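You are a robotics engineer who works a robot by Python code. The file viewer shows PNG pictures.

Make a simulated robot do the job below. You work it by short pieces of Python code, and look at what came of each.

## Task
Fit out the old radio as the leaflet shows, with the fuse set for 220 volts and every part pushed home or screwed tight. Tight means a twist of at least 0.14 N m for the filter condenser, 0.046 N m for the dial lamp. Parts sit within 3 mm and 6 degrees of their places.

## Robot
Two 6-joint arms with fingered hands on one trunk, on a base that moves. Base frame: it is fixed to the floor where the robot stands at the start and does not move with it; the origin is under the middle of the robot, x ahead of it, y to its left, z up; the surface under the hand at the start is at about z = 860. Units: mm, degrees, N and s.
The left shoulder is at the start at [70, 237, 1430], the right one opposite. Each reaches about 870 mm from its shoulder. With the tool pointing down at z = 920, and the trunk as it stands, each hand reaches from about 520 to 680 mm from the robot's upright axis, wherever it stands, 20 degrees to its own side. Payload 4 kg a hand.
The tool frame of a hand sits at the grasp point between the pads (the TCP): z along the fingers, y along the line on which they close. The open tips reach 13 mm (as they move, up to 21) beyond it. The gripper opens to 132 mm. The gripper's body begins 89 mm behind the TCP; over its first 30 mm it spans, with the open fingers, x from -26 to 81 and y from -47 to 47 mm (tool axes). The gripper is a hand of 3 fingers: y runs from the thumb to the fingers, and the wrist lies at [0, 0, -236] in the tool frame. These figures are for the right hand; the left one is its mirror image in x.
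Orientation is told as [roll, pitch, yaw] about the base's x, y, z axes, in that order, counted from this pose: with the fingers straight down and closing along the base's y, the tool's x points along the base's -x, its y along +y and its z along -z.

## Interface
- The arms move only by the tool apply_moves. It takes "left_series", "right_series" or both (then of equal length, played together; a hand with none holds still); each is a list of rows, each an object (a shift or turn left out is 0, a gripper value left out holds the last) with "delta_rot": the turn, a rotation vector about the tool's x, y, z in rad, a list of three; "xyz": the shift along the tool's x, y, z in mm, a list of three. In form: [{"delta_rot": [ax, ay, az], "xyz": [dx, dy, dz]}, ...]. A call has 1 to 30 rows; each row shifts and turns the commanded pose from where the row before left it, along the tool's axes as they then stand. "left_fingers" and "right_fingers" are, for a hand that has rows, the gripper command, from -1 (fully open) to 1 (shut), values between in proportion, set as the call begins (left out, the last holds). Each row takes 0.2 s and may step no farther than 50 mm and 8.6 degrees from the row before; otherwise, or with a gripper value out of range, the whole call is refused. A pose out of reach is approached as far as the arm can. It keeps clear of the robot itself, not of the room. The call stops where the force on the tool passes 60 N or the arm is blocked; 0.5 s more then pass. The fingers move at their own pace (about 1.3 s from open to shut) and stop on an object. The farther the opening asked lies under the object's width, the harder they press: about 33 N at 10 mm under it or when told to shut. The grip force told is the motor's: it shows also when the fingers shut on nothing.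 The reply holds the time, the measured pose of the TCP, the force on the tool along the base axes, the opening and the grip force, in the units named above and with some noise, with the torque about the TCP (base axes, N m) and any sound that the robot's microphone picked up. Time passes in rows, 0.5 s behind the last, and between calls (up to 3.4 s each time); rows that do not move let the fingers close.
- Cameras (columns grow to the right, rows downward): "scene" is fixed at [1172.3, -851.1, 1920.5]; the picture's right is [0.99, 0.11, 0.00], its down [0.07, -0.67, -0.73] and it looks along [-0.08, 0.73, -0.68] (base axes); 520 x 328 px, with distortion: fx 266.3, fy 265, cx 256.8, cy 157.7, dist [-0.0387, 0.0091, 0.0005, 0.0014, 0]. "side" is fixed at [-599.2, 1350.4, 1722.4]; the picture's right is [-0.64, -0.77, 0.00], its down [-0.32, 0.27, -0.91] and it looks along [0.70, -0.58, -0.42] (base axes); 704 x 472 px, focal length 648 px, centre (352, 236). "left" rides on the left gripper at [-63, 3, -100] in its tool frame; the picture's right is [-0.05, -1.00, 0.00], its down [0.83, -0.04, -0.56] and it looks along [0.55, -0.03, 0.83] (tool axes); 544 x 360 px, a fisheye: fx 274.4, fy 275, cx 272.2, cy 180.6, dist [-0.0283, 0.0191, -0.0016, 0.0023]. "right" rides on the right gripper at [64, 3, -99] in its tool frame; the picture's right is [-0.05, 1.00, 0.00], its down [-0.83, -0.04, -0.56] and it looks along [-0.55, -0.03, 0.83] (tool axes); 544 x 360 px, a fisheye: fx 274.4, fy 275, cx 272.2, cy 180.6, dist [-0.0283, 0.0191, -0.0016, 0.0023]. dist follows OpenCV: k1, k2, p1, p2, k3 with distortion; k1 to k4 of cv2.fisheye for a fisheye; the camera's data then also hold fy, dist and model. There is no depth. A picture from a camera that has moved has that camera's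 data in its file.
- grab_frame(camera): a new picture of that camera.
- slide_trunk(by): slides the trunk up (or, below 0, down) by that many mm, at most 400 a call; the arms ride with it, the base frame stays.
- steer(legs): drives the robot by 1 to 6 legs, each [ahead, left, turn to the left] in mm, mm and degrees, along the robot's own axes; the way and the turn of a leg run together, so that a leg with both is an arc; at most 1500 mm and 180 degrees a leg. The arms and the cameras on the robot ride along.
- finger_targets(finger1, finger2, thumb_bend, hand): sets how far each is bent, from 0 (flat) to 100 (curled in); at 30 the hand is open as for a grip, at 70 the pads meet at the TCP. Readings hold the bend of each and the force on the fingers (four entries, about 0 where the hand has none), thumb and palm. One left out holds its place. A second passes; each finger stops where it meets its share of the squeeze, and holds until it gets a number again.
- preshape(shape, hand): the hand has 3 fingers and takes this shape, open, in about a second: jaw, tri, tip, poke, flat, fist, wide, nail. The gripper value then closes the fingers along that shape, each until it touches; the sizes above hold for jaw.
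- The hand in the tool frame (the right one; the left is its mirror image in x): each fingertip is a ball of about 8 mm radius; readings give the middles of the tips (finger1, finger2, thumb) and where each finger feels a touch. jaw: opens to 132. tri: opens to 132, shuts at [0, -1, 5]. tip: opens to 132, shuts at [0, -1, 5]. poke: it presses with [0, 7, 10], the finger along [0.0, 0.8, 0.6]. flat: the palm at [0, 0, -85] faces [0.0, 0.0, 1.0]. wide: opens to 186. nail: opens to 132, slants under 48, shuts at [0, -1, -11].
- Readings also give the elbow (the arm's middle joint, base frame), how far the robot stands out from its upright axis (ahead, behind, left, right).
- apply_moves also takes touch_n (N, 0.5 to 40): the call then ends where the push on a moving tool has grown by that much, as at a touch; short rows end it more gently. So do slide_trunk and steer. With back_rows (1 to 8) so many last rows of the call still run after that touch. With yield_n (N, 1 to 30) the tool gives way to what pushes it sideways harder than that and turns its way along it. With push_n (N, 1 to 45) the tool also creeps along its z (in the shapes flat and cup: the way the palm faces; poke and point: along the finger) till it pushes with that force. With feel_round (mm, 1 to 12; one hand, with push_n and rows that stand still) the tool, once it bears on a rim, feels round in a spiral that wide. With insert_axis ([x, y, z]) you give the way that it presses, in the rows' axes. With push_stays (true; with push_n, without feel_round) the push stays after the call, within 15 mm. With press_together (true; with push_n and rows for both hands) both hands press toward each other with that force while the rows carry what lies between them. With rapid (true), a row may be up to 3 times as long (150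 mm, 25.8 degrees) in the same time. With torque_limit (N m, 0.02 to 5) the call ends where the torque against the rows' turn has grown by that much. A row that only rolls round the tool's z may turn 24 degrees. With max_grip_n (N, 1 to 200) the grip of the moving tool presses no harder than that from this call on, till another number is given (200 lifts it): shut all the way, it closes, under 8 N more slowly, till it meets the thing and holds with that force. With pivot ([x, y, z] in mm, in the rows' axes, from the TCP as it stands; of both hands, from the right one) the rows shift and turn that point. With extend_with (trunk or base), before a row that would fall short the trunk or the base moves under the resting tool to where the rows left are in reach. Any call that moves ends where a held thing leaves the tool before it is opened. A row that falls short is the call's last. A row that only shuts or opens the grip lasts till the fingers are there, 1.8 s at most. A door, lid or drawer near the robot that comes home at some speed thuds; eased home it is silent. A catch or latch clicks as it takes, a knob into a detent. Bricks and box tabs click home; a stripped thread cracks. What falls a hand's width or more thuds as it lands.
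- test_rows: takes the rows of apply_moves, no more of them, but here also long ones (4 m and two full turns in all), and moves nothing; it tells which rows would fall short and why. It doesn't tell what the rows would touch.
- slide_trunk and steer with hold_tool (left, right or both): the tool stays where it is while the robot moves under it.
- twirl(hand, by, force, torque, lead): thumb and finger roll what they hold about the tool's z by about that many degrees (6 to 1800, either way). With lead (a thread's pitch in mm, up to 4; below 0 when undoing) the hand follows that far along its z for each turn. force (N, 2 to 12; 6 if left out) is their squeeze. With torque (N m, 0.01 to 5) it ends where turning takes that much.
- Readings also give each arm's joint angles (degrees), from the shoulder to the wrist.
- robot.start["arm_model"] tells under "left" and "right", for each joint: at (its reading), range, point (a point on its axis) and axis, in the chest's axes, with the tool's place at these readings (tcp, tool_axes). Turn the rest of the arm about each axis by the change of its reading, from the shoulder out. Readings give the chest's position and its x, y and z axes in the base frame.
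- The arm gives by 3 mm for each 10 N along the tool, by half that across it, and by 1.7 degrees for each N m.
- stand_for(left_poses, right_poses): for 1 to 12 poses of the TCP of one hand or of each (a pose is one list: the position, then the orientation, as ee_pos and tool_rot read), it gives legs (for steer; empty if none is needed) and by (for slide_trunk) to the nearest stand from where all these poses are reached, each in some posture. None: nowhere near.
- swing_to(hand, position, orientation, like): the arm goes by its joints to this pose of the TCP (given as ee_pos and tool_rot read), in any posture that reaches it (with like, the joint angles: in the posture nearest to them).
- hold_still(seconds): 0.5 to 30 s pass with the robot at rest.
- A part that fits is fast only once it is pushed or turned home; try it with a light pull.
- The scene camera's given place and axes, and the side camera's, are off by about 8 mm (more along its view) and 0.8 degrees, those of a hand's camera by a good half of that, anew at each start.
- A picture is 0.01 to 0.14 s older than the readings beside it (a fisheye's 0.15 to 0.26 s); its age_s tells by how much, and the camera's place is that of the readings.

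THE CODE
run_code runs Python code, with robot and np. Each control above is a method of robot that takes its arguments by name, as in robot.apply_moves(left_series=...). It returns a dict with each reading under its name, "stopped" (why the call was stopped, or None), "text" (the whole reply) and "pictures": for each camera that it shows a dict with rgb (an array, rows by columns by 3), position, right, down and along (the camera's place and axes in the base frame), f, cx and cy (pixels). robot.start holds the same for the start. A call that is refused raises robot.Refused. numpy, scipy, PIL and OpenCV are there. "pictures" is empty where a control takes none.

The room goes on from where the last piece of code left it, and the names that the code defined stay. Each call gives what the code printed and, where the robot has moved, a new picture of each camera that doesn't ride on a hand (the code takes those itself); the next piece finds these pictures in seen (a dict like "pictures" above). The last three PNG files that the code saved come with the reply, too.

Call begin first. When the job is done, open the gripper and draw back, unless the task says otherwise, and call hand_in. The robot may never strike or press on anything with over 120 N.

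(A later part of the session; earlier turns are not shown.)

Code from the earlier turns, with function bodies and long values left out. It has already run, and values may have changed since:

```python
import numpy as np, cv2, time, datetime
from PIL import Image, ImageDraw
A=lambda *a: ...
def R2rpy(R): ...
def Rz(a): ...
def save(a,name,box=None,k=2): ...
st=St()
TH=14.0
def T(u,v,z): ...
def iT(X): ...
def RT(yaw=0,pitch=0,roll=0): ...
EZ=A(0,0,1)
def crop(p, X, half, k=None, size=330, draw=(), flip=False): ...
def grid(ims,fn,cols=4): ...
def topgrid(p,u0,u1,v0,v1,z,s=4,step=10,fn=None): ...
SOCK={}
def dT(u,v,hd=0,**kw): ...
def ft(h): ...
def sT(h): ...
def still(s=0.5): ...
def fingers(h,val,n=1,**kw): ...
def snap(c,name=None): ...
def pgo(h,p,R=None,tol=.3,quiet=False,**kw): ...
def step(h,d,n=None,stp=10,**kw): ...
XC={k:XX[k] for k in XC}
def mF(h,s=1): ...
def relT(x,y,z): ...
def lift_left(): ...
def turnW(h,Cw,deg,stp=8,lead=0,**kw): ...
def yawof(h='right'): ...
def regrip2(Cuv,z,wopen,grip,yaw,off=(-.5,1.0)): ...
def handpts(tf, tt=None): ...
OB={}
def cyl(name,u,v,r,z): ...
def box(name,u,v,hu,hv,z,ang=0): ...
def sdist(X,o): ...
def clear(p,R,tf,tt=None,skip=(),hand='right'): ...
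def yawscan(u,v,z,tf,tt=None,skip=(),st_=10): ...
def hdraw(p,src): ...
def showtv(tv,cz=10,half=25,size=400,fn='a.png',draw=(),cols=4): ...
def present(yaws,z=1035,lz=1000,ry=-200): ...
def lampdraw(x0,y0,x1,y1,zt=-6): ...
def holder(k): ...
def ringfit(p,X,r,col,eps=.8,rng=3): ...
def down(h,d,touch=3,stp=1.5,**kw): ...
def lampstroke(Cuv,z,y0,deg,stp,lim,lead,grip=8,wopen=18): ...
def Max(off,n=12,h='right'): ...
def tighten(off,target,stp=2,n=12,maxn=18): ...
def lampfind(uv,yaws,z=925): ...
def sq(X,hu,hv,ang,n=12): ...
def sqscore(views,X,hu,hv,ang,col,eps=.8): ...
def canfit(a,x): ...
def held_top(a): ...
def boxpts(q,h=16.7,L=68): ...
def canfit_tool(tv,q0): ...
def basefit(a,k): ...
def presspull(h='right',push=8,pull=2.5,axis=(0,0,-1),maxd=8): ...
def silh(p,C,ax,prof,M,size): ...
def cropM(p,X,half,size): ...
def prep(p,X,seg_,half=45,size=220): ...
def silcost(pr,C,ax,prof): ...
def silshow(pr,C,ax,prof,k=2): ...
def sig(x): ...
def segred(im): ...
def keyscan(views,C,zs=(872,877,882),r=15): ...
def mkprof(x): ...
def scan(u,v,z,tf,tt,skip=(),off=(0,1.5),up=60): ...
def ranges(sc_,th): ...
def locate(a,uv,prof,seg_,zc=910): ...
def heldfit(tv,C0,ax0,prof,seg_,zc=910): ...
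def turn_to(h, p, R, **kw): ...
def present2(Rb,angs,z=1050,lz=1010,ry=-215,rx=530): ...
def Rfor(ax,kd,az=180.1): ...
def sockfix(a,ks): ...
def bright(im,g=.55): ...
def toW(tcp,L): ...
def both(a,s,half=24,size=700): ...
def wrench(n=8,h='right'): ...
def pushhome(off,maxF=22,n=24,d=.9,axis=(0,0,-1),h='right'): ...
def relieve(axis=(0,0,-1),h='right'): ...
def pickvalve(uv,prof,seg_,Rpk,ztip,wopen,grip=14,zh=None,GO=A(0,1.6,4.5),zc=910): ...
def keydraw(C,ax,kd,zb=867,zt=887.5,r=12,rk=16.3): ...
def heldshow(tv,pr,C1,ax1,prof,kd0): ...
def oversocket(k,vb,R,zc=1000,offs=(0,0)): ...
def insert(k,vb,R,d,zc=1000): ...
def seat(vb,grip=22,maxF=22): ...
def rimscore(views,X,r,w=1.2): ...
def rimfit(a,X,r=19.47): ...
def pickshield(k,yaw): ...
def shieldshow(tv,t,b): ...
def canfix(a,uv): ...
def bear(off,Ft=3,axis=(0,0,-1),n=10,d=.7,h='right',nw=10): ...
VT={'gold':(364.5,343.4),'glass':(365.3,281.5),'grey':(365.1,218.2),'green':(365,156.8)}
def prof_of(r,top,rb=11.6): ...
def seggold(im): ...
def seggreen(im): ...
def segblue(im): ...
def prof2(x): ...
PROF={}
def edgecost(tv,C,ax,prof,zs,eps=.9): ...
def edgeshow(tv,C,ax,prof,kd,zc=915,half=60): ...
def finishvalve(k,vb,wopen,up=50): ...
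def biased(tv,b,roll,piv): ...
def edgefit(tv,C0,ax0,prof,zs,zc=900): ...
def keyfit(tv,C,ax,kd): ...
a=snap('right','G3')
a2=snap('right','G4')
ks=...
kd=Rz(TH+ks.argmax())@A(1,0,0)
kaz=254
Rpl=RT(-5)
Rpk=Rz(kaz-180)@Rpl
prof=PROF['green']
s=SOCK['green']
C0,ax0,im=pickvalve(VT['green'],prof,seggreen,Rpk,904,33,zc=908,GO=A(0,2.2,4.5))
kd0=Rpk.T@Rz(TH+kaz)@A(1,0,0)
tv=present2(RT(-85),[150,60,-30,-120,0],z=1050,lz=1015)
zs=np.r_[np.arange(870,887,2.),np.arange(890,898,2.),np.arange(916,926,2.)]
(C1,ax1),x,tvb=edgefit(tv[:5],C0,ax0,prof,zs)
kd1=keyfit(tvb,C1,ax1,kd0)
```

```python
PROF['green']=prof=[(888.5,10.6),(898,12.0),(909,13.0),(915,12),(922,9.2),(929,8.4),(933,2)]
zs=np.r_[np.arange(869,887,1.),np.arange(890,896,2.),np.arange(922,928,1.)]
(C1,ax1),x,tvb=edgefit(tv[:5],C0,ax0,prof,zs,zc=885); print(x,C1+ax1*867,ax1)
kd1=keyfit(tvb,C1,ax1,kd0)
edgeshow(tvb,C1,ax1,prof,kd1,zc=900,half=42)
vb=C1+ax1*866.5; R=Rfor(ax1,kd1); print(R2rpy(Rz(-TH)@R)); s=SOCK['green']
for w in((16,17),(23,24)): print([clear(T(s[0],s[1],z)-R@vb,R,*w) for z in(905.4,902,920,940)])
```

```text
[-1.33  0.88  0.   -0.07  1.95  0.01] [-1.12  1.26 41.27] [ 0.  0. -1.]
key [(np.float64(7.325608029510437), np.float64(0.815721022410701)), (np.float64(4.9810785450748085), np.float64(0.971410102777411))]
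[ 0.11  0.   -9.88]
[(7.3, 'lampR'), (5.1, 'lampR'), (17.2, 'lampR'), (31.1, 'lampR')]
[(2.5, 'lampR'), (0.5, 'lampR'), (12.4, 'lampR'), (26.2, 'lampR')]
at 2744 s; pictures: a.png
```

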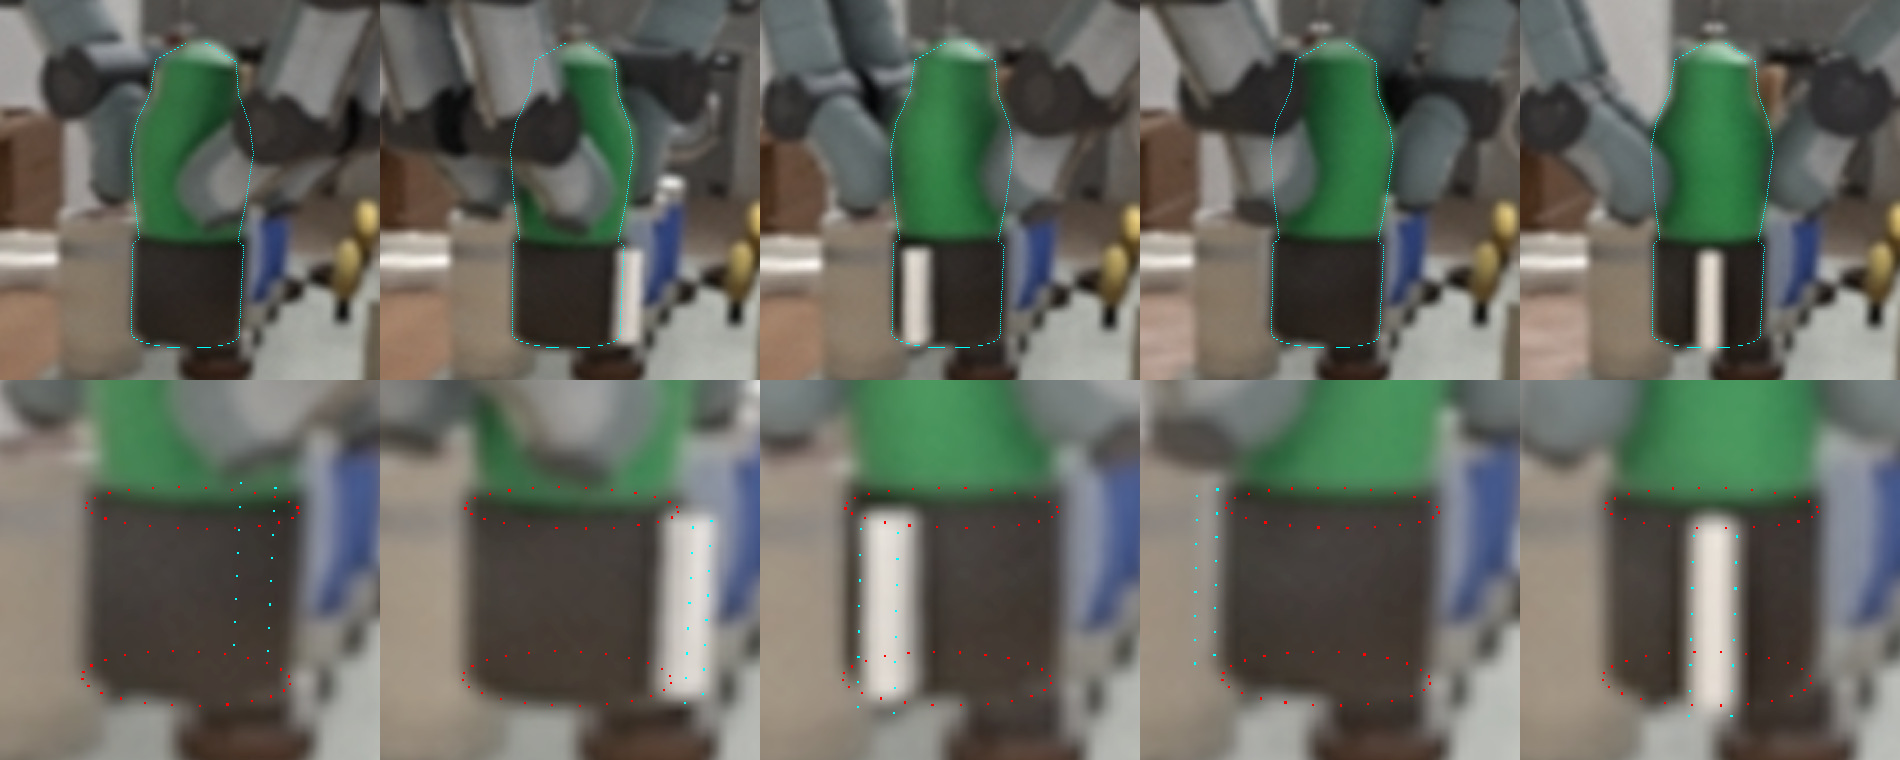

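```python
lift_left(); turn_to('right',relT(460,-290,1056),RT(-10),quiet=True)
dT(-65,-25)
d,im=oversocket('green',vb,R,zc=1000)
Image.fromarray(bright(im,.7)).save('a.png'); sT('right')
```

```text
base [-59.5 -36.1  13.7]
base uv [-66.47 -20.63]
socket offset [-0.03  0.  ]
right t 2756.9 uvz [ 448.6 -319.8 1041.7] rpy [ 0.1  0.  -9.9] F [-0.3 -0.3  0.1] M [0.039, -0.01, 0.0] w 17.9 g 14.1 q [  20    7    0   90    6 -110  -80]
at 2757 s; pictures: scene, side, a.png
```

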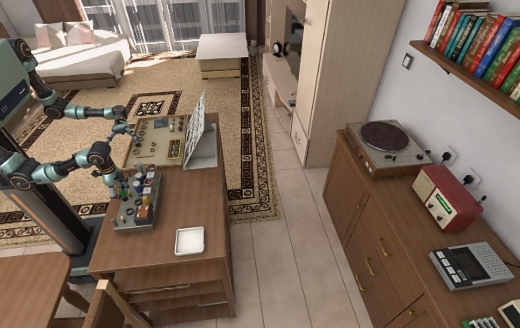

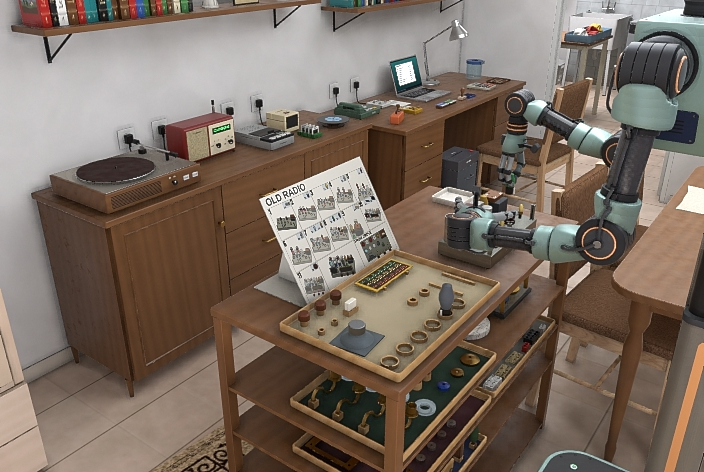

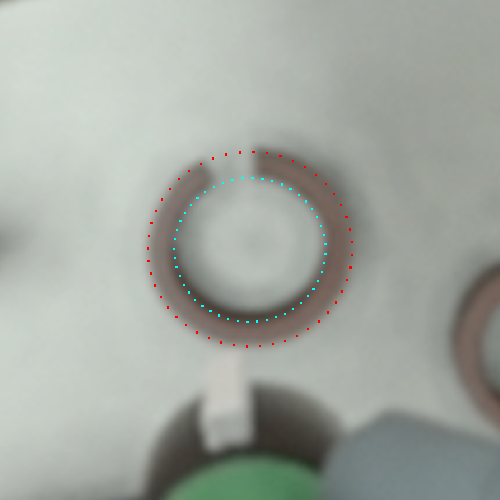

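```python
insert('green',vb,R,d,zc=1000)
ok=pushhome(vb,4.5,n=7); ft('right')
a=snap('right'); kd_=kd0; kd0=kd1; grid(both(a,s),'a.png',2); kd0=kd_
```

```text
right t 2764.9 uvz [ 436.7 -318.8  962.8] rpy [ 0.1  0.  -9.9] F [ 0.3  0.1 -0.2] M [-0.015, -0.017, -0.02] w 17.9 g 14.6 q [ 16   6   0  82   5 -97 -81]
  meanF [ 0.26  0.09 -0.28]
STOPPED: stopped in row 13 (right hand): the force on the tool changed by as much as was asked; the commanded pose now lies on the row's line, as far along as the tool got
  !! stopped in row 13 (right hand): the force on the tool changed by as much as was asked; the commanded pose now lies on the row's line, as far along as the tool got
right t 2768.9 uvz [ 436.5 -318.5  957.7] rpy [ 0.1  0.  -9.9] F [ 0.4 -0.1  1.1] M [0.007, -0.012, -0.05] w 18.0 g 14.3 q [ 15   6   0  81   5 -96 -81]
  meanF [ 0.55  0.11 -0.26]
base at [ 437.85 -317.32  915.91]
0 [ 0.24 -0.19  0.84] [ 437.9 -316.8  915.5] 18.0 14.2
1 [0.17 0.09 0.92] [ 437.9 -316.9  915.5] 18.0 14.0
2 [0.56 0.49 2.87] [ 439.2 -318.5  914.1] 18.3 14.2
3 [1.2  0.32 3.9 ] [ 439.3 -318.4  913.7] 18.3 14.0
4 [1.19 0.61 4.76] [ 438.  -317.8  911.7] 18.3 13.9
 w 18.3 g 13.9 tips [[12.7, 15.4, 5.5], [-11.3, 15.6, 4.4], [0.2, -18.7, 4.3]] ff [7.8, 7.0, 0.0, 0.0, 12.8, 0.0] {'right_touch': [[7.8, 11.3, 3.4], [-7.8, 11.1, 4.1], [0.6, -11.0, 2.9]]}
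at 2774 s; pictures: scene, side, a.png
```

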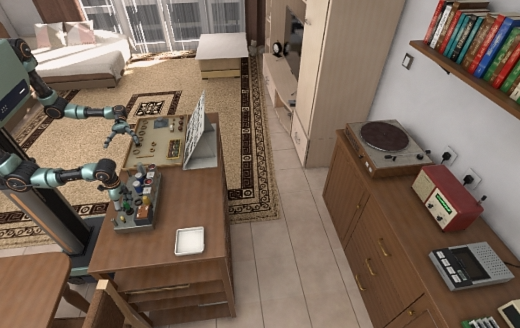

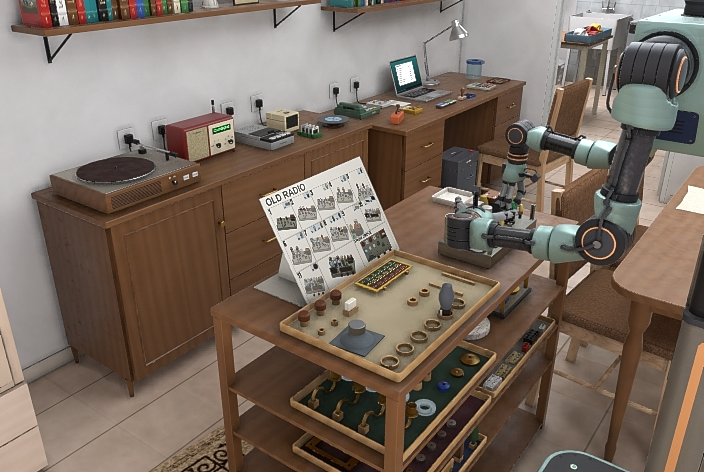

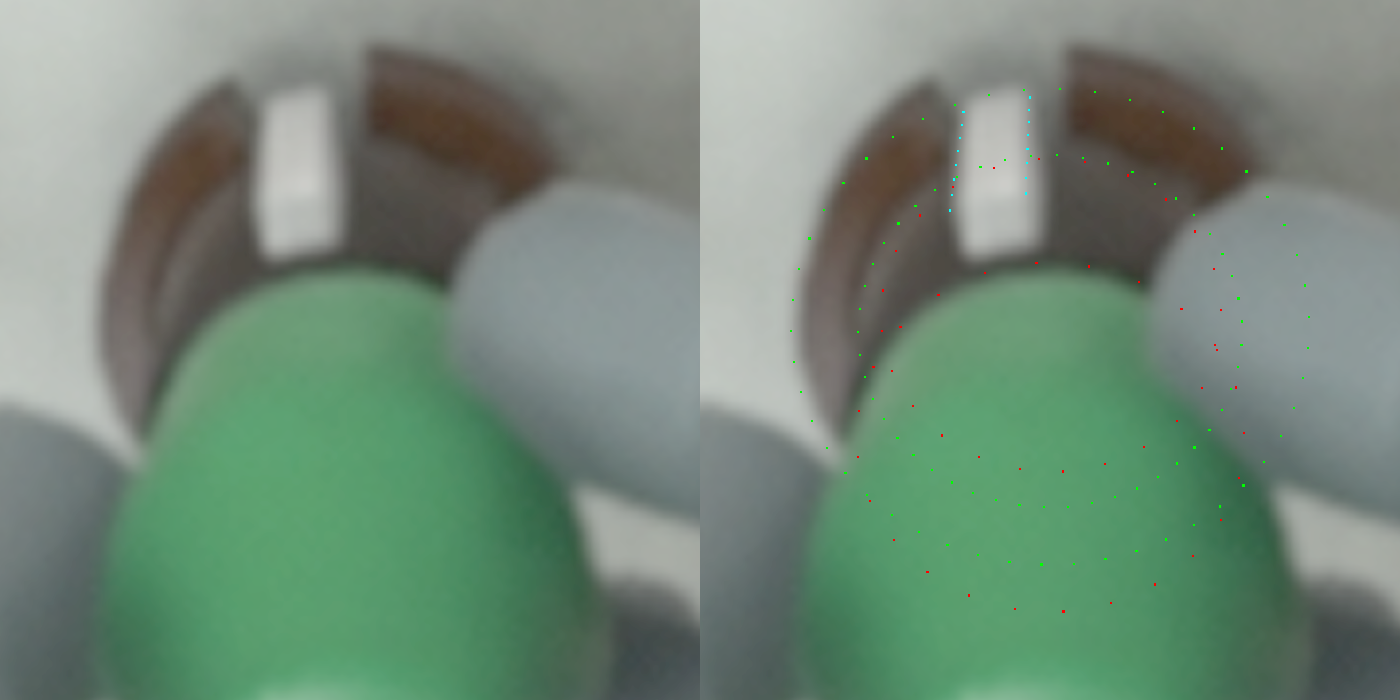

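```python
fingers('right',1,n=3,max_grip_n=22); still(1); ok=pushhome(vb,20,n=20); ft('right')
if ok:
    im=finishvalve('green',vb,28,up=55); cyl('green',*SOCK['green'][:2],13,972.5); Image.fromarray(im).save('a.png')
```

```text
0 [ 0.18 -0.24  5.43] [ 439.3 -317.6  911.3] 17.8 21.9
1 [0.54 0.42 5.12] [ 439.3 -317.6  911.1] 17.9 21.9
2 [0.36 0.47 5.25] [ 439.5 -317.9  909.1] 17.9 21.7
3 [-0.09  0.58  5.56] [ 438.  -317.4  909.9] 18.0 21.6
4 [0.18 0.16 7.75] [ 438.1 -317.6  909.7] 18.0 21.8
5 [-0.17  0.34  8.75] [ 439.4 -316.5  909.5] 18.2 21.7
6 [0.35 0.61 9.19] [ 439.  -316.6  909.5] 18.2 22.0
7 [-0.36  0.21 10.74] [ 439.8 -318.2  908.2] 18.4 21.5
8 [ 0.06 -0.4  11.23] [ 439.6 -318.   907.9] 18.9 21.7
9 [-0.19 -0.34 12.58] [ 440.7 -318.2  908.1] 18.9 21.9
10 [-0.43 -0.29 12.72] [ 440.6 -318.2  908. ] 18.9 21.9
11 [-0.07 -0.48 14.15] [ 440.1 -318.1  906.9] 19.0 21.8
12 [-0.25 -0.03 15.  ] [ 440.1 -318.3  906.8] 19.0 21.5
  !! heard: snap
13 [-0.02 -0.   11.27] [ 440.7 -317.6  902.9] 19.0 22.1
 w 19.0 g 22.1 tips [[12.3, 15.4, 4.1], [-11.6, 15.1, 3.2], [0.0, -17.1, 3.4]] ff [13.1, 11.8, 0.0, 0.0, 22.7, 0.0] {'right_touch': [[8.7, 11.0, 4.3], [-9.5, 11.1, 3.9], [-0.8, -10.6, 2.8]]}
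0 [ 0.36 -1.   12.01] [ 440.3 -317.5  903.7] 19.0 22.3
1 [-0.15  0.01 13.16] [ 438.9 -318.   903.4] 19.0 22.0
2 [-0.19  0.35 15.48] [ 438.9 -318.1  903.2] 19.0 21.9
relieved [2.46 0.93 0.14]
pushed 3.2 F [ 2.45 -1.22  5.81] raw [ 437.35 -319.29  944.9 ]
pulled 5.6 F [ 3.23 -0.3  -3.98] raw [ 437.23 -318.95  946.1 ]
end F [ 1.77 -0.78  4.59]
relieved [ 2.96 -0.66  0.06]
 w 27.8 g 0.0 tips [[12.2, 21.9, 5.5], [-12.0, 20.5, 4.1], [0.0, -23.3, 3.5]] ff [0.2, 0.0, 0.1, 0.0, 0.0, 0.0] {}
at 2822 s; pictures: scene, side, a.png
```

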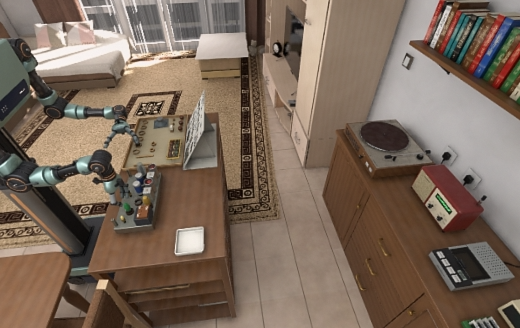

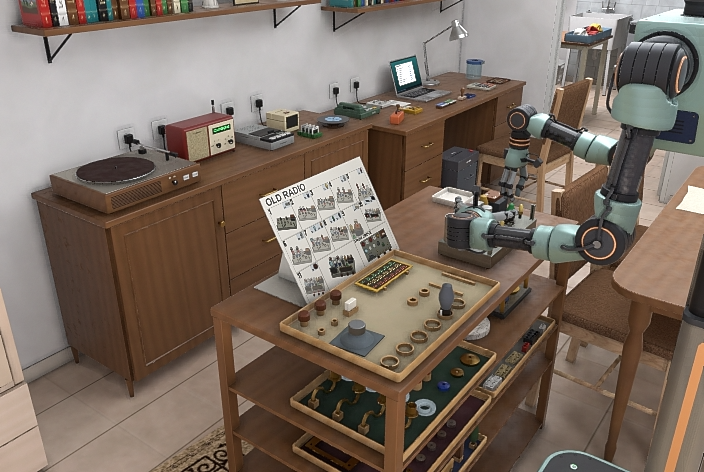

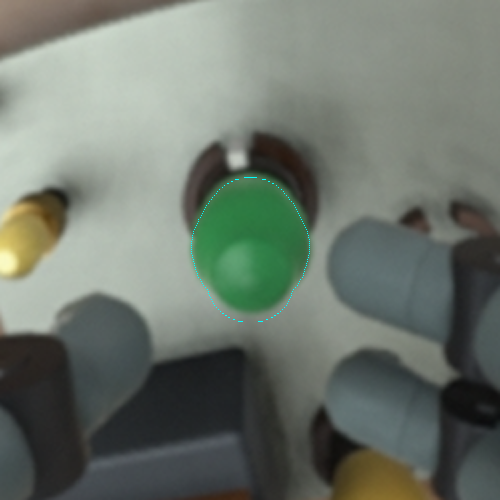

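```python
step('right',(0,0,45),stp=10); turn_to('right',relT(460,-290,1055),RT(0),quiet=True); lift_left()
dT(-110,490)
PROF['grey']=prof=[(888.5,11.6),(903,16.6),(920,18.9),(929,17.4),(939,13.4),(950,12.1),(955.5,3)]
s=SOCK['grey']; print([(y,clear(T(s[0],s[1],982)-RT(y)@A(0,1.6,0),RT(y),24,25)) for y in range(-205,-250,-5)])
kaz=67; Rpl=RT(-224); Rpk=Rz(kaz-180)@Rpl
C0,ax0,im=pickvalve(VT['grey'],prof,segblue,Rpk,943.5,36,zc=925,GO=A(0,2,4.5))
kd0=Rpk.T@Rz(TH+kaz)@A(1,0,0); del OB['t_grey']
Image.fromarray(im).save('b.png')
tv=present2(RT(44),[0,-90,-180,-270],z=1060,lz=992)
zs=np.r_[np.arange(869,887,1.),np.arange(894,928,2.)]
(C1,ax1),x,tvb=edgefit(tv[:4],C0,ax0,prof,zs,zc=895); print(x,C1+ax1*867,ax1)
kd1=keyfit(tvb,C1,ax1,kd0)
edgeshow(tvb,C1,ax1,prof,kd1,zc=910,half=55)
```

```text
base [-222.2  449.2   13.3]
base uv [-106.93  489.61]
[(-205, (1.3, 'condR')), (-210, (4.0, 'condR')), (-215, (6.8, 'condR')), (-220, (8.8, 'green')), (-225, (8.1, 'green')), (-230, (7.9, 'green')), (-235, (7.0, 'canR')), (-240, (5.8, 'canR')), (-245, (4.8, 'canR'))]
offset [-0.46  1.19]
right t 2842.3 uvz [365.8 216.8 947.6] rpy [ 0.  0. 23.] F [ 0.  -0.4  2. ] M [-0.015, 0.024, -0.01] w 19.3 g 9.8 q [  10    4    0   85    4  -95 -114]
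 w 19.3 g 9.8 tips [[11.8, 18.4, 6.6], [-12.0, 19.0, 5.1], [-0.2, -18.3, 4.1]] ff [4.9, 3.5, 0.0, 0.0, 9.5, 0.0] {'right_touch': [[8.1, 14.4, 7.0], [-8.2, 14.5, 7.5], [-0.1, -12.1, 6.0]]}
 w 18.6 g 9.6 tips [[11.9, 18.2, 6.4], [-12.1, 18.0, 5.2], [-0.8, -18.8, 5.3]] ff [4.5, 3.8, 0.0, 0.1, 8.5, 0.0] {'right_touch': [[8.3, 14.4, 7.3], [-8.4, 13.5, 6.8], [0.1, -12.0, 5.7]]}
[-1.17 -0.55  0.65  0.46  0.47  0.  ] [-1.65  2.65 80.74] [ 0.02 -0.01 -1.  ]
key [(np.float64(4.321839583830383), np.float64(0.9425791390877525))]
at 2865 s; pictures: scene, side, b.png, a.png
```

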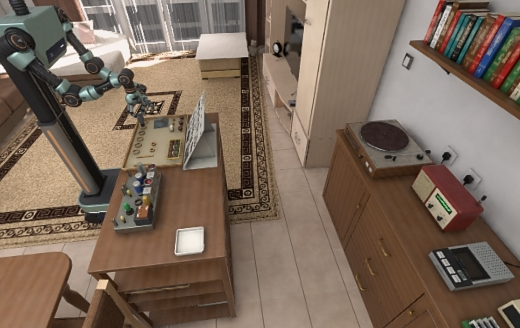

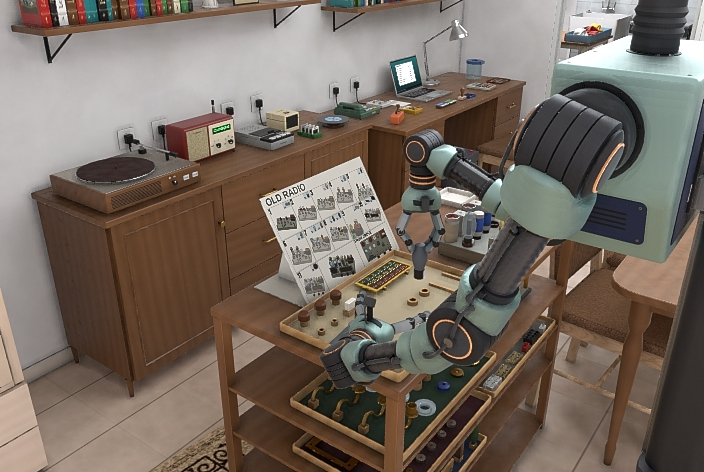

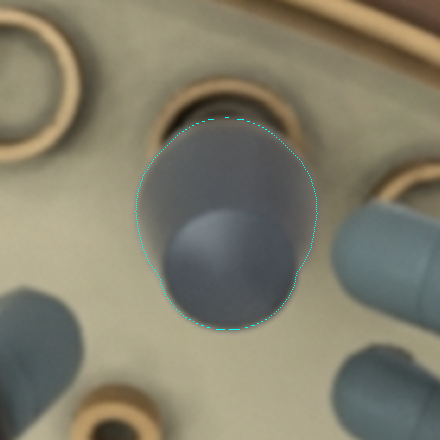

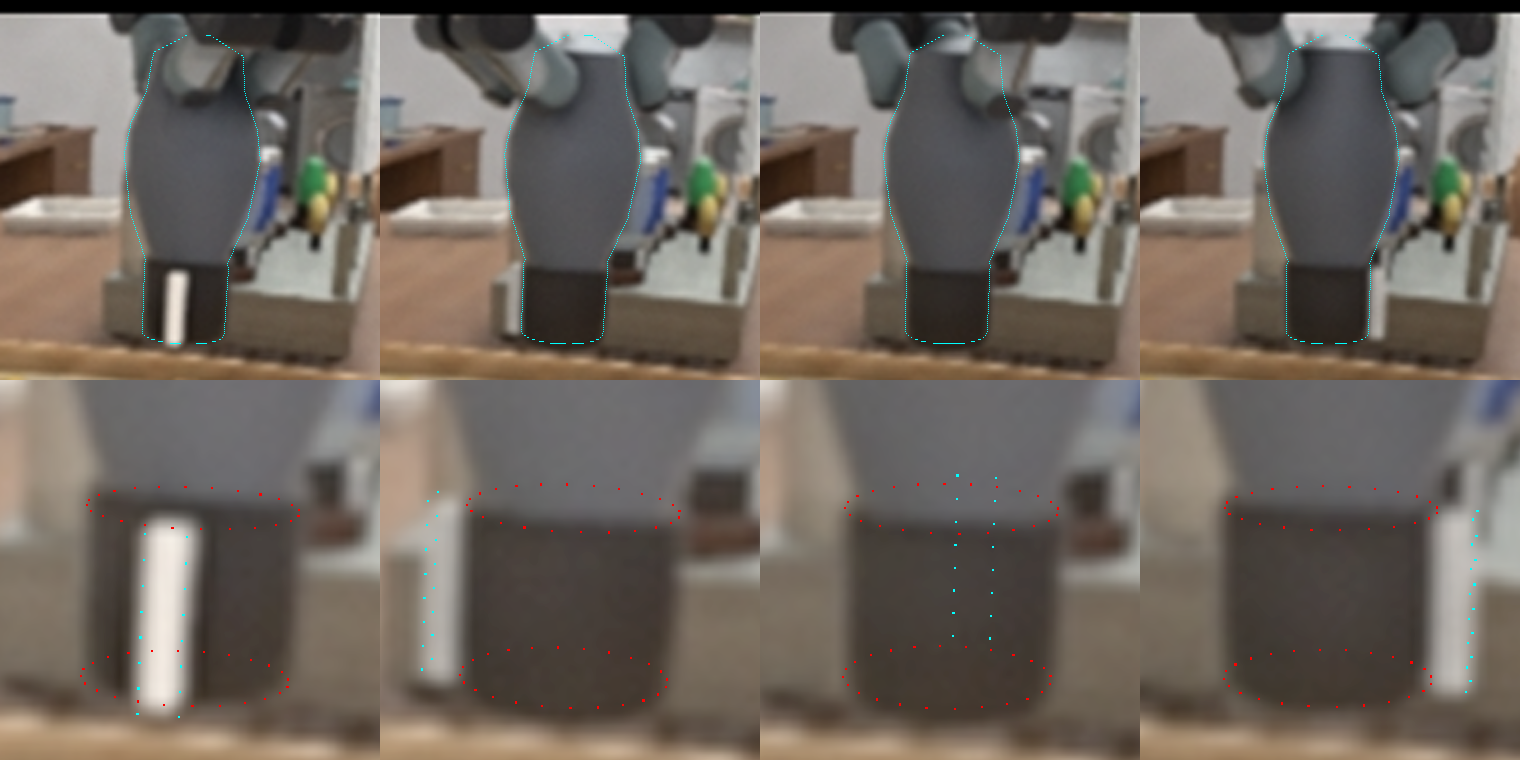

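```python
ft('right'); vb=C1+ax1*866.5; R=Rfor(ax1,kd1); print(R2rpy(Rz(-TH)@R))
lift_left(); pgo('right',relT(460,-290,1059),RT(-226),quiet=True)
dT(-55,22)
sT('right'); pgo('right',T(405,s[1],1059),R,quiet=True)
d,im=oversocket('grey',vb,R,zc=978)
Image.fromarray(bright(im,.7)).save('a.png'); sT('right'); ft('right')
print([clear(T(s[0],s[1],z)-R@vb,R,19,20) for z in(905.4,900,920)])
```

```text
w 18.6 g 9.9 tips [[11.9, 18.2, 6.4], [-12.1, 18.0, 5.2], [-0.1, -18.8, 4.4]] ff [4.7, 3.5, 0.0, 0.0, 8.4, 0.0] {'right_touch': [[7.6, 13.6, 6.8], [-8.2, 12.7, 7.2], [0.3, -11.6, 6.0]]}
[ -0.75   1.07 131.77]
base [-57.4   9.   14.3]
base uv [-53.52  22.62]
right t 2874.5 uvz [ 407.8 -268.3 1058.5] rpy [  0.2  -0.2 134.9] F [ 0.2  0.3 -0.1] M [-0.044, 0.032, -0.02] w 18.6 g 9.8 q [  12    8    0  105    8 -116  137]
socket offset [ 0.23 -1.69]
right t 2879.0 uvz [ 461.5 -257.7 1059.2] rpy [ -0.8   1.1 131.8] F [-0.  -0.2  0.1] M [-0.01, 0.002, -0.01] w 18.6 g 9.8 q [  20    4    0   94    3 -113  138]
 w 18.6 g 9.8 tips [[11.9, 18.2, 6.4], [-12.1, 18.0, 5.2], [-0.1, -18.8, 4.4]] ff [4.8, 3.7, 0.0, 0.0, 8.1, 0.1] {'right_touch': [[8.2, 13.7, 6.8], [-7.8, 14.1, 7.1], [0.1, -11.9, 5.8]]}
[(14.0, 'green'), (9.5, 'green'), (21.7, 'condR')]
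at 2879 s; pictures: scene, side, a.png
```

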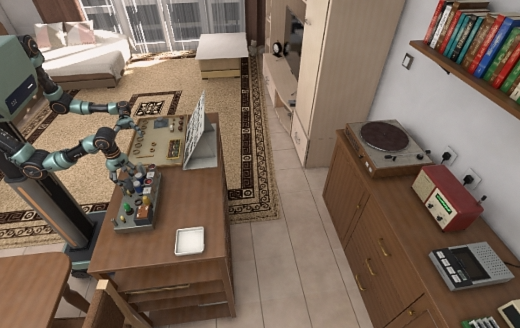

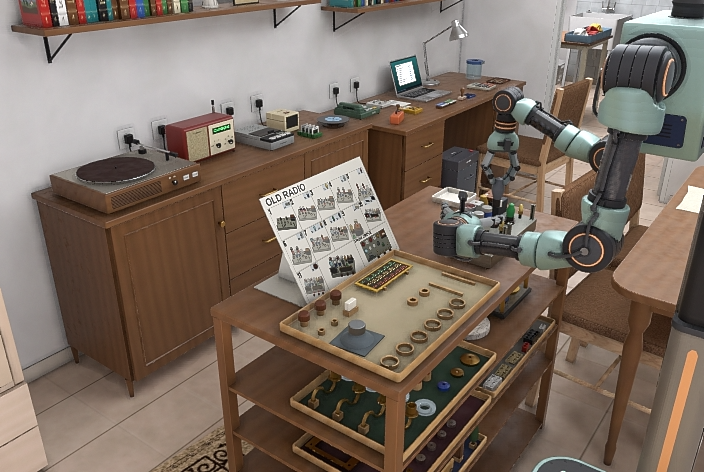

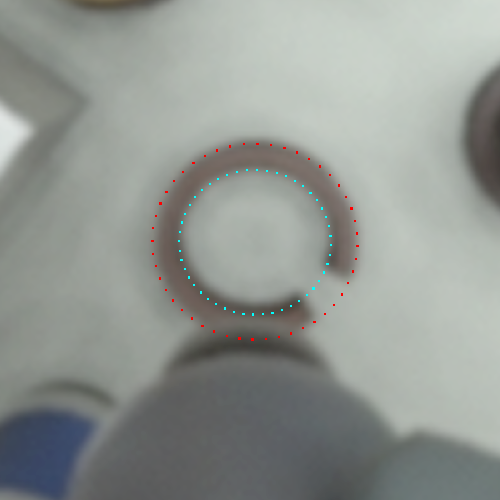

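```python
step('right',(-6,4,0)); still(); a=snap('right'); d2=sockfix(a,['grey']); print(d2)
d=(d+2*d2)/3
insert('grey',vb,R,d,zc=975)
ok=pushhome(vb,4.5,n=7); ft('right')
a=snap('right'); kd_=kd0; kd0=kd1; grid(both(a,s,half=30),'a.png',2); kd0=kd_
```

```text
[ 0.64 -0.7 ]
right t 2887.8 uvz [ 469.6 -266.8 1002.5] rpy [ -0.8   1.1 131.8] F [-0.5 -0.7  0.2] M [-0.007, -0.029, 0.01] w 18.6 g 10.3 q [  19    5    0   85    4 -102  138]
  meanF [ 0.02  0.12 -0.27]
STOPPED: stopped in row 10 (right hand): the force on the tool changed by as much as was asked; the commanded pose now lies on the row's line, as far along as the tool got
  !! stopped in row 10 (right hand): the force on the tool changed by as much as was asked; the commanded pose now lies on the row's line, as far along as the tool got
right t 2891.4 uvz [ 469.3 -267.2  999.2] rpy [ -0.8   1.1 131.8] F [-0.3 -0.9 -1.2] M [0.0, 0.0, 0.02] w 19.0 g 11.8 q [  18    6    0   85    4 -102  138]
  meanF [-0.09 -0.17 -0.44]
base at [ 467.99 -268.13  917.92]
0 [-0.19 -0.52  1.29] [ 467.4 -268.   917.2] 19.0 12.3
1 [-0.35 -0.42  2.06] [ 466.8 -267.9  917. ] 19.5 14.1
2 [-0.61 -1.21  3.16] [ 467.5 -267.8  915.7] 19.5 13.9
3 [-0.9  -0.89  3.3 ] [ 467.7 -267.7  915.5] 19.3 14.3
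4 [-0.48 -0.49  4.37] [ 467.5 -268.3  915.6] 19.3 14.2
5 [-0.88 -0.86  5.19] [ 467.7 -268.1  915.3] 19.3 14.5
 w 19.3 g 14.5 tips [[12.1, 17.1, 4.8], [-12.1, 18.0, 5.2], [-0.1, -18.8, 4.4]] ff [8.4, 7.7, 0.0, 0.1, 13.5, 0.1] {'right_touch': [[8.3, 15.0, 9.0], [-8.1, 14.9, 10.1], [-0.3, -12.4, 6.1]]}
at 2897 s; pictures: scene, side, a.png
```

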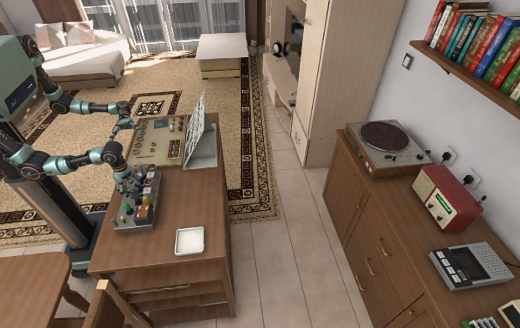

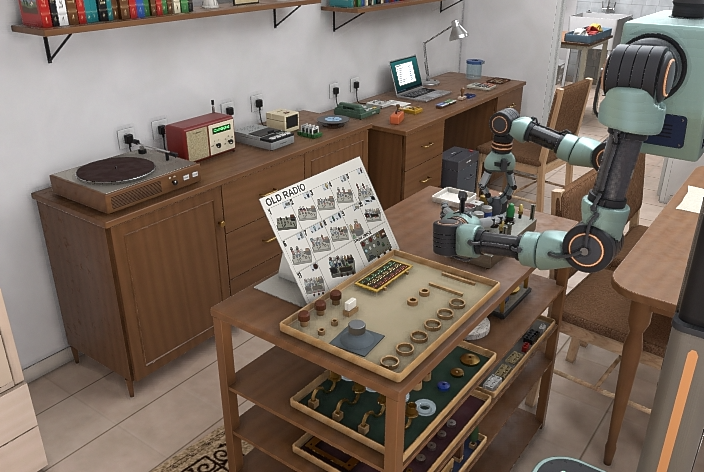

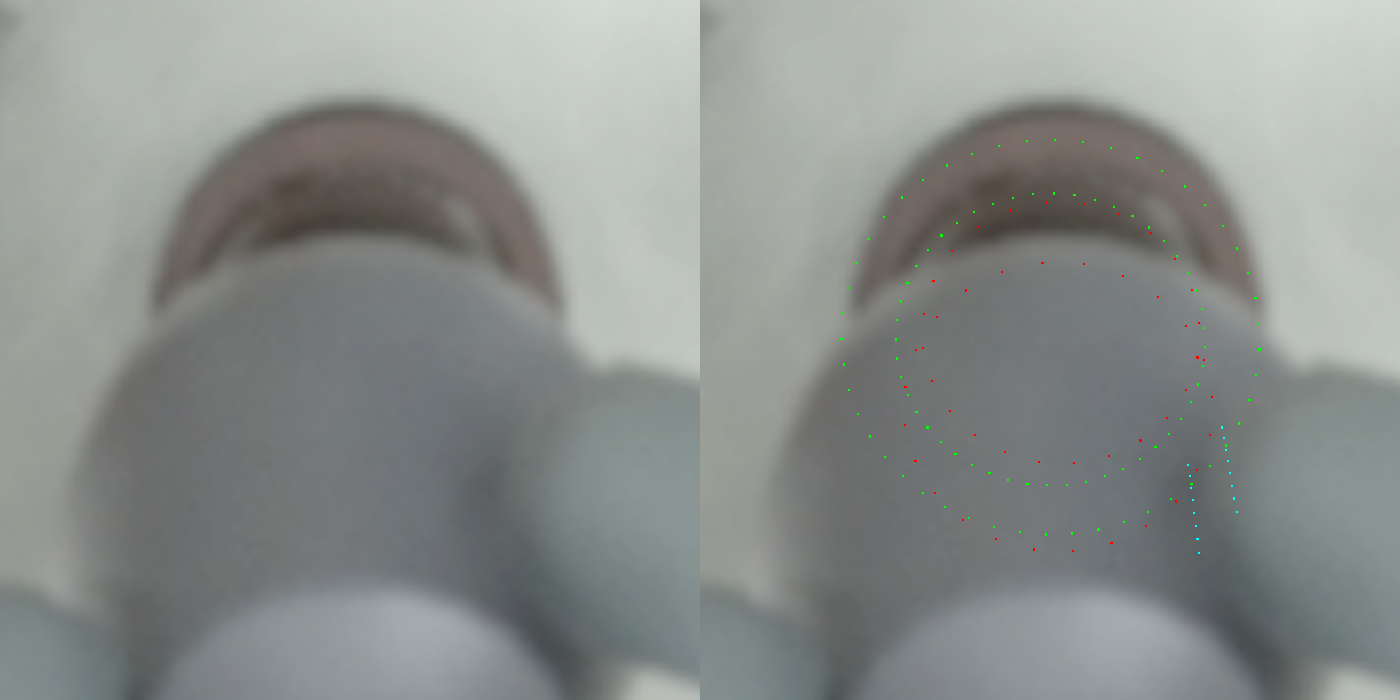

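```python
step('right',(-.5,-.45,0)); still(.5); print(iT(st.r['right_mean force']))
fingers('right',1,n=3,max_grip_n=20); still(1)
ok=pushhome(vb,9,n=8); ft('right')
```

```text
[-0.26 -0.43  4.9 ]
0 [-0.93 -0.91  4.86] [ 467.2 -268.   914.4] 19.3 19.9
1 [-1.02 -0.93  5.11] [ 466.9 -265.9  913.4] 19.3 19.1
2 [-1.08 -1.08  7.75] [ 467.2 -266.4  913. ] 19.3 20.0
3 [-1.14 -0.65  7.48] [ 468.2 -266.9  911.9] 19.4 19.6
4 [-0.98 -0.71  9.53] [ 468.2 -267.   911.8] 19.7 19.9
 w 19.7 g 19.9 tips [[12.1, 17.1, 4.8], [-12.1, 18.0, 5.2], [-0.1, -16.5, 4.5]] ff [11.4, 11.7, 0.1, 0.0, 19.9, 0.1] {'right_touch': [[7.9, 14.7, 10.4], [-6.8, 16.4, 10.5], [-0.4, -11.9, 4.9]]}
at 2905 s; pictures: scene, side
```

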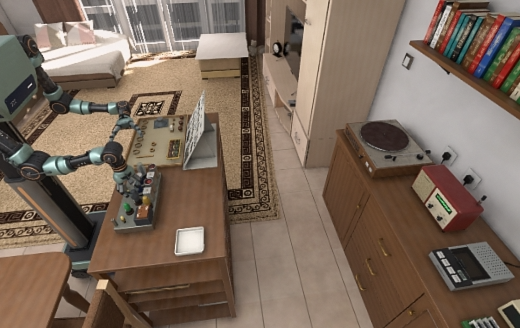

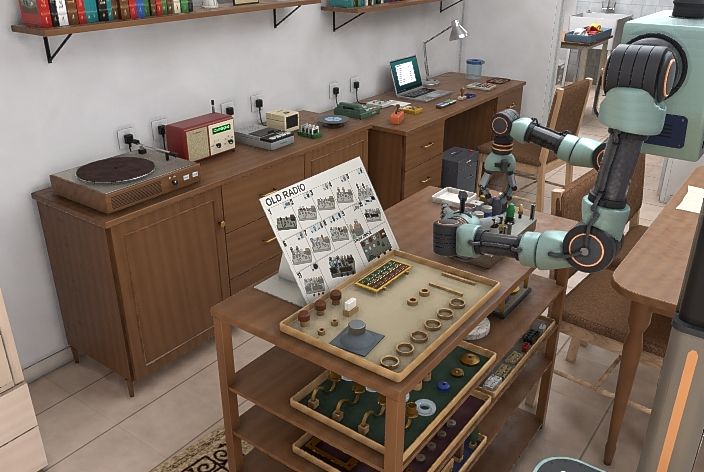

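```python
ok=pushhome(vb,20,n=14); ft('right')
if ok:
    im=finishvalve('grey',vb,33,up=40); cyl('grey',*SOCK['grey'][:2],18.9,995); Image.fromarray(im).save('a.png')
```

```text
0 [-1.26 -0.68 10.86] [ 467.8 -267.7  911. ] 19.7 19.9
1 [-1.52 -1.46 13.01] [ 467.9 -267.8  910.5] 20.2 19.9
2 [-1.87 -1.55 13.13] [ 467.9 -267.8  910.5] 20.2 20.1
3 [-1.68 -1.49 14.8 ] [ 466.9 -268.2  912. ] 20.1 19.8
4 [-2.16 -1.51 15.38] [ 468.1 -269.6  911.4] 20.2 20.3
  !! heard: snap
5 [-1.08 -1.23 11.72] [ 467.8 -267.6  907.2] 20.1 20.0
 w 20.1 g 20.0 tips [[12.1, 17.1, 4.8], [-11.3, 18.0, 4.3], [-0.1, -16.5, 4.5]] ff [12.4, 11.8, 0.0, 0.0, 21.2, 0.0] {'right_touch': [[8.2, 14.5, 9.6], [-7.4, 16.7, 10.2], [0.2, -12.2, 4.9]]}
0 [-1.25 -1.26 12.12] [ 468.7 -268.1  907.1] 20.1 20.4
1 [-1.2  -1.44 11.95] [ 468.7 -268.1  907.1] 20.1 19.8
2 [-1.21 -0.59 15.25] [ 468.9 -268.2  907. ] 20.2 20.2
relieved [-0.22  0.96  1.91]
pushed 1.6 F [1.03 1.16 5.25] raw [ 469.82 -267.2   988.7 ]
pulled 4.0 F [-0.16  2.14 -2.84] raw [ 468.48 -267.17  988.4 ]
end F [-0.37  1.28  3.32]
relieved [0.3  0.87 1.31]
 w 32.9 g 0.1 tips [[12.0, 24.3, 4.7], [-12.2, 24.6, 5.4], [0.3, -25.8, 4.4]] ff [0.0, 0.1, 0.0, 0.0, 0.1, 0.0] {}
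at 2934 s; pictures: scene, side, a.png
```

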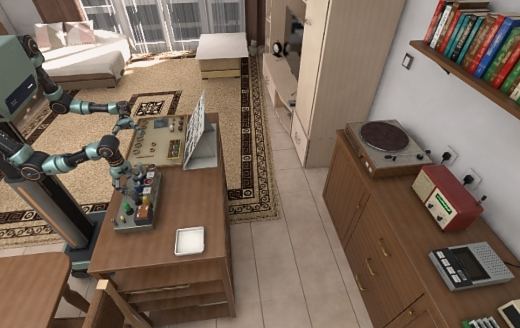

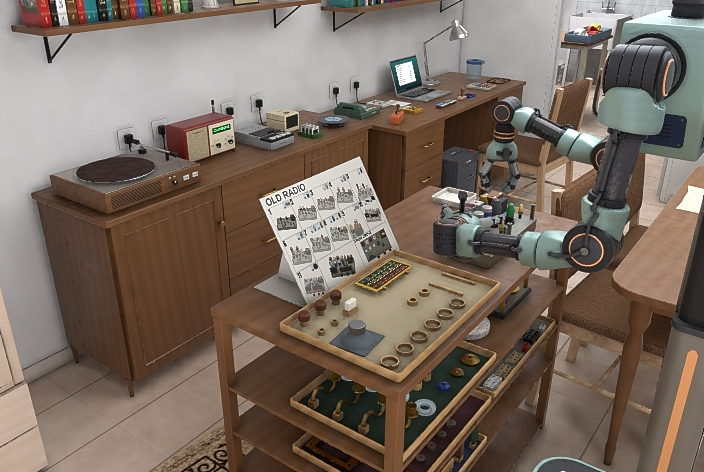

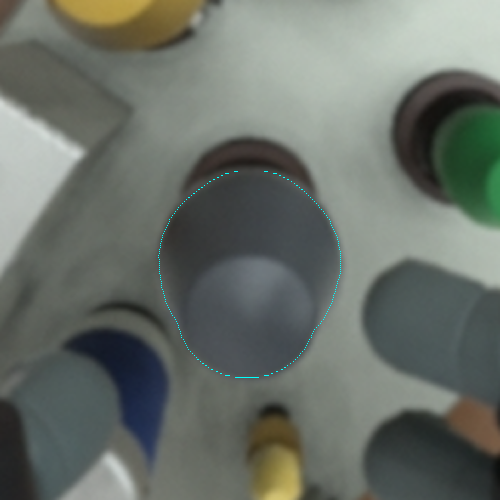

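```python
step('right',(0,0,20),stp=10); fingers('right',-1,n=3)
turn_to('right',T(500,-365,1045),RT(0),quiet=True)
pgo('right',T(522,-365,1010),RT(0),quiet=True); a=snap('right','F1')
pgo('right',T(522,-365,1040),RT(0),quiet=True); pgo('right',T(518,-360,1040),RT(-60),quiet=True); a2=snap('right','F2')
H={k:iT(XC[k]) for k in('h110','hc','h220','h130')}; print(H)
grid([topgrid(p,490,555,-400,-330,965.7,s=10,step=5) for p in(a,a2)],'a.png',2)
print(st.r['stands out'] if 'stands out' in st.r else [ (k,v) for k,v in st.r.items() if 'stands' in k])
sc=robot.grab_frame(camera='scene')['pictures']['scene']; sd=robot.grab_frame(camera='side')['pictures']['side']
save(sc,'b.png',(0,130,260,328),5); save(sd,'c.png',(400,120,704,472),3.5)
```

```text
{'h110': array([ 515.56, -346.28,  965.66]), 'hc': array([ 515.5 , -365.34,  965.8 ]), 'h220': array([ 515.55, -384.59,  965.66]), 'h130': array([ 534.72, -365.46,  965.75])}
[651.0, 254.0, 296.0, 436.0]
at 2954 s; pictures: scene, side, a.png, b.png, c.png
```

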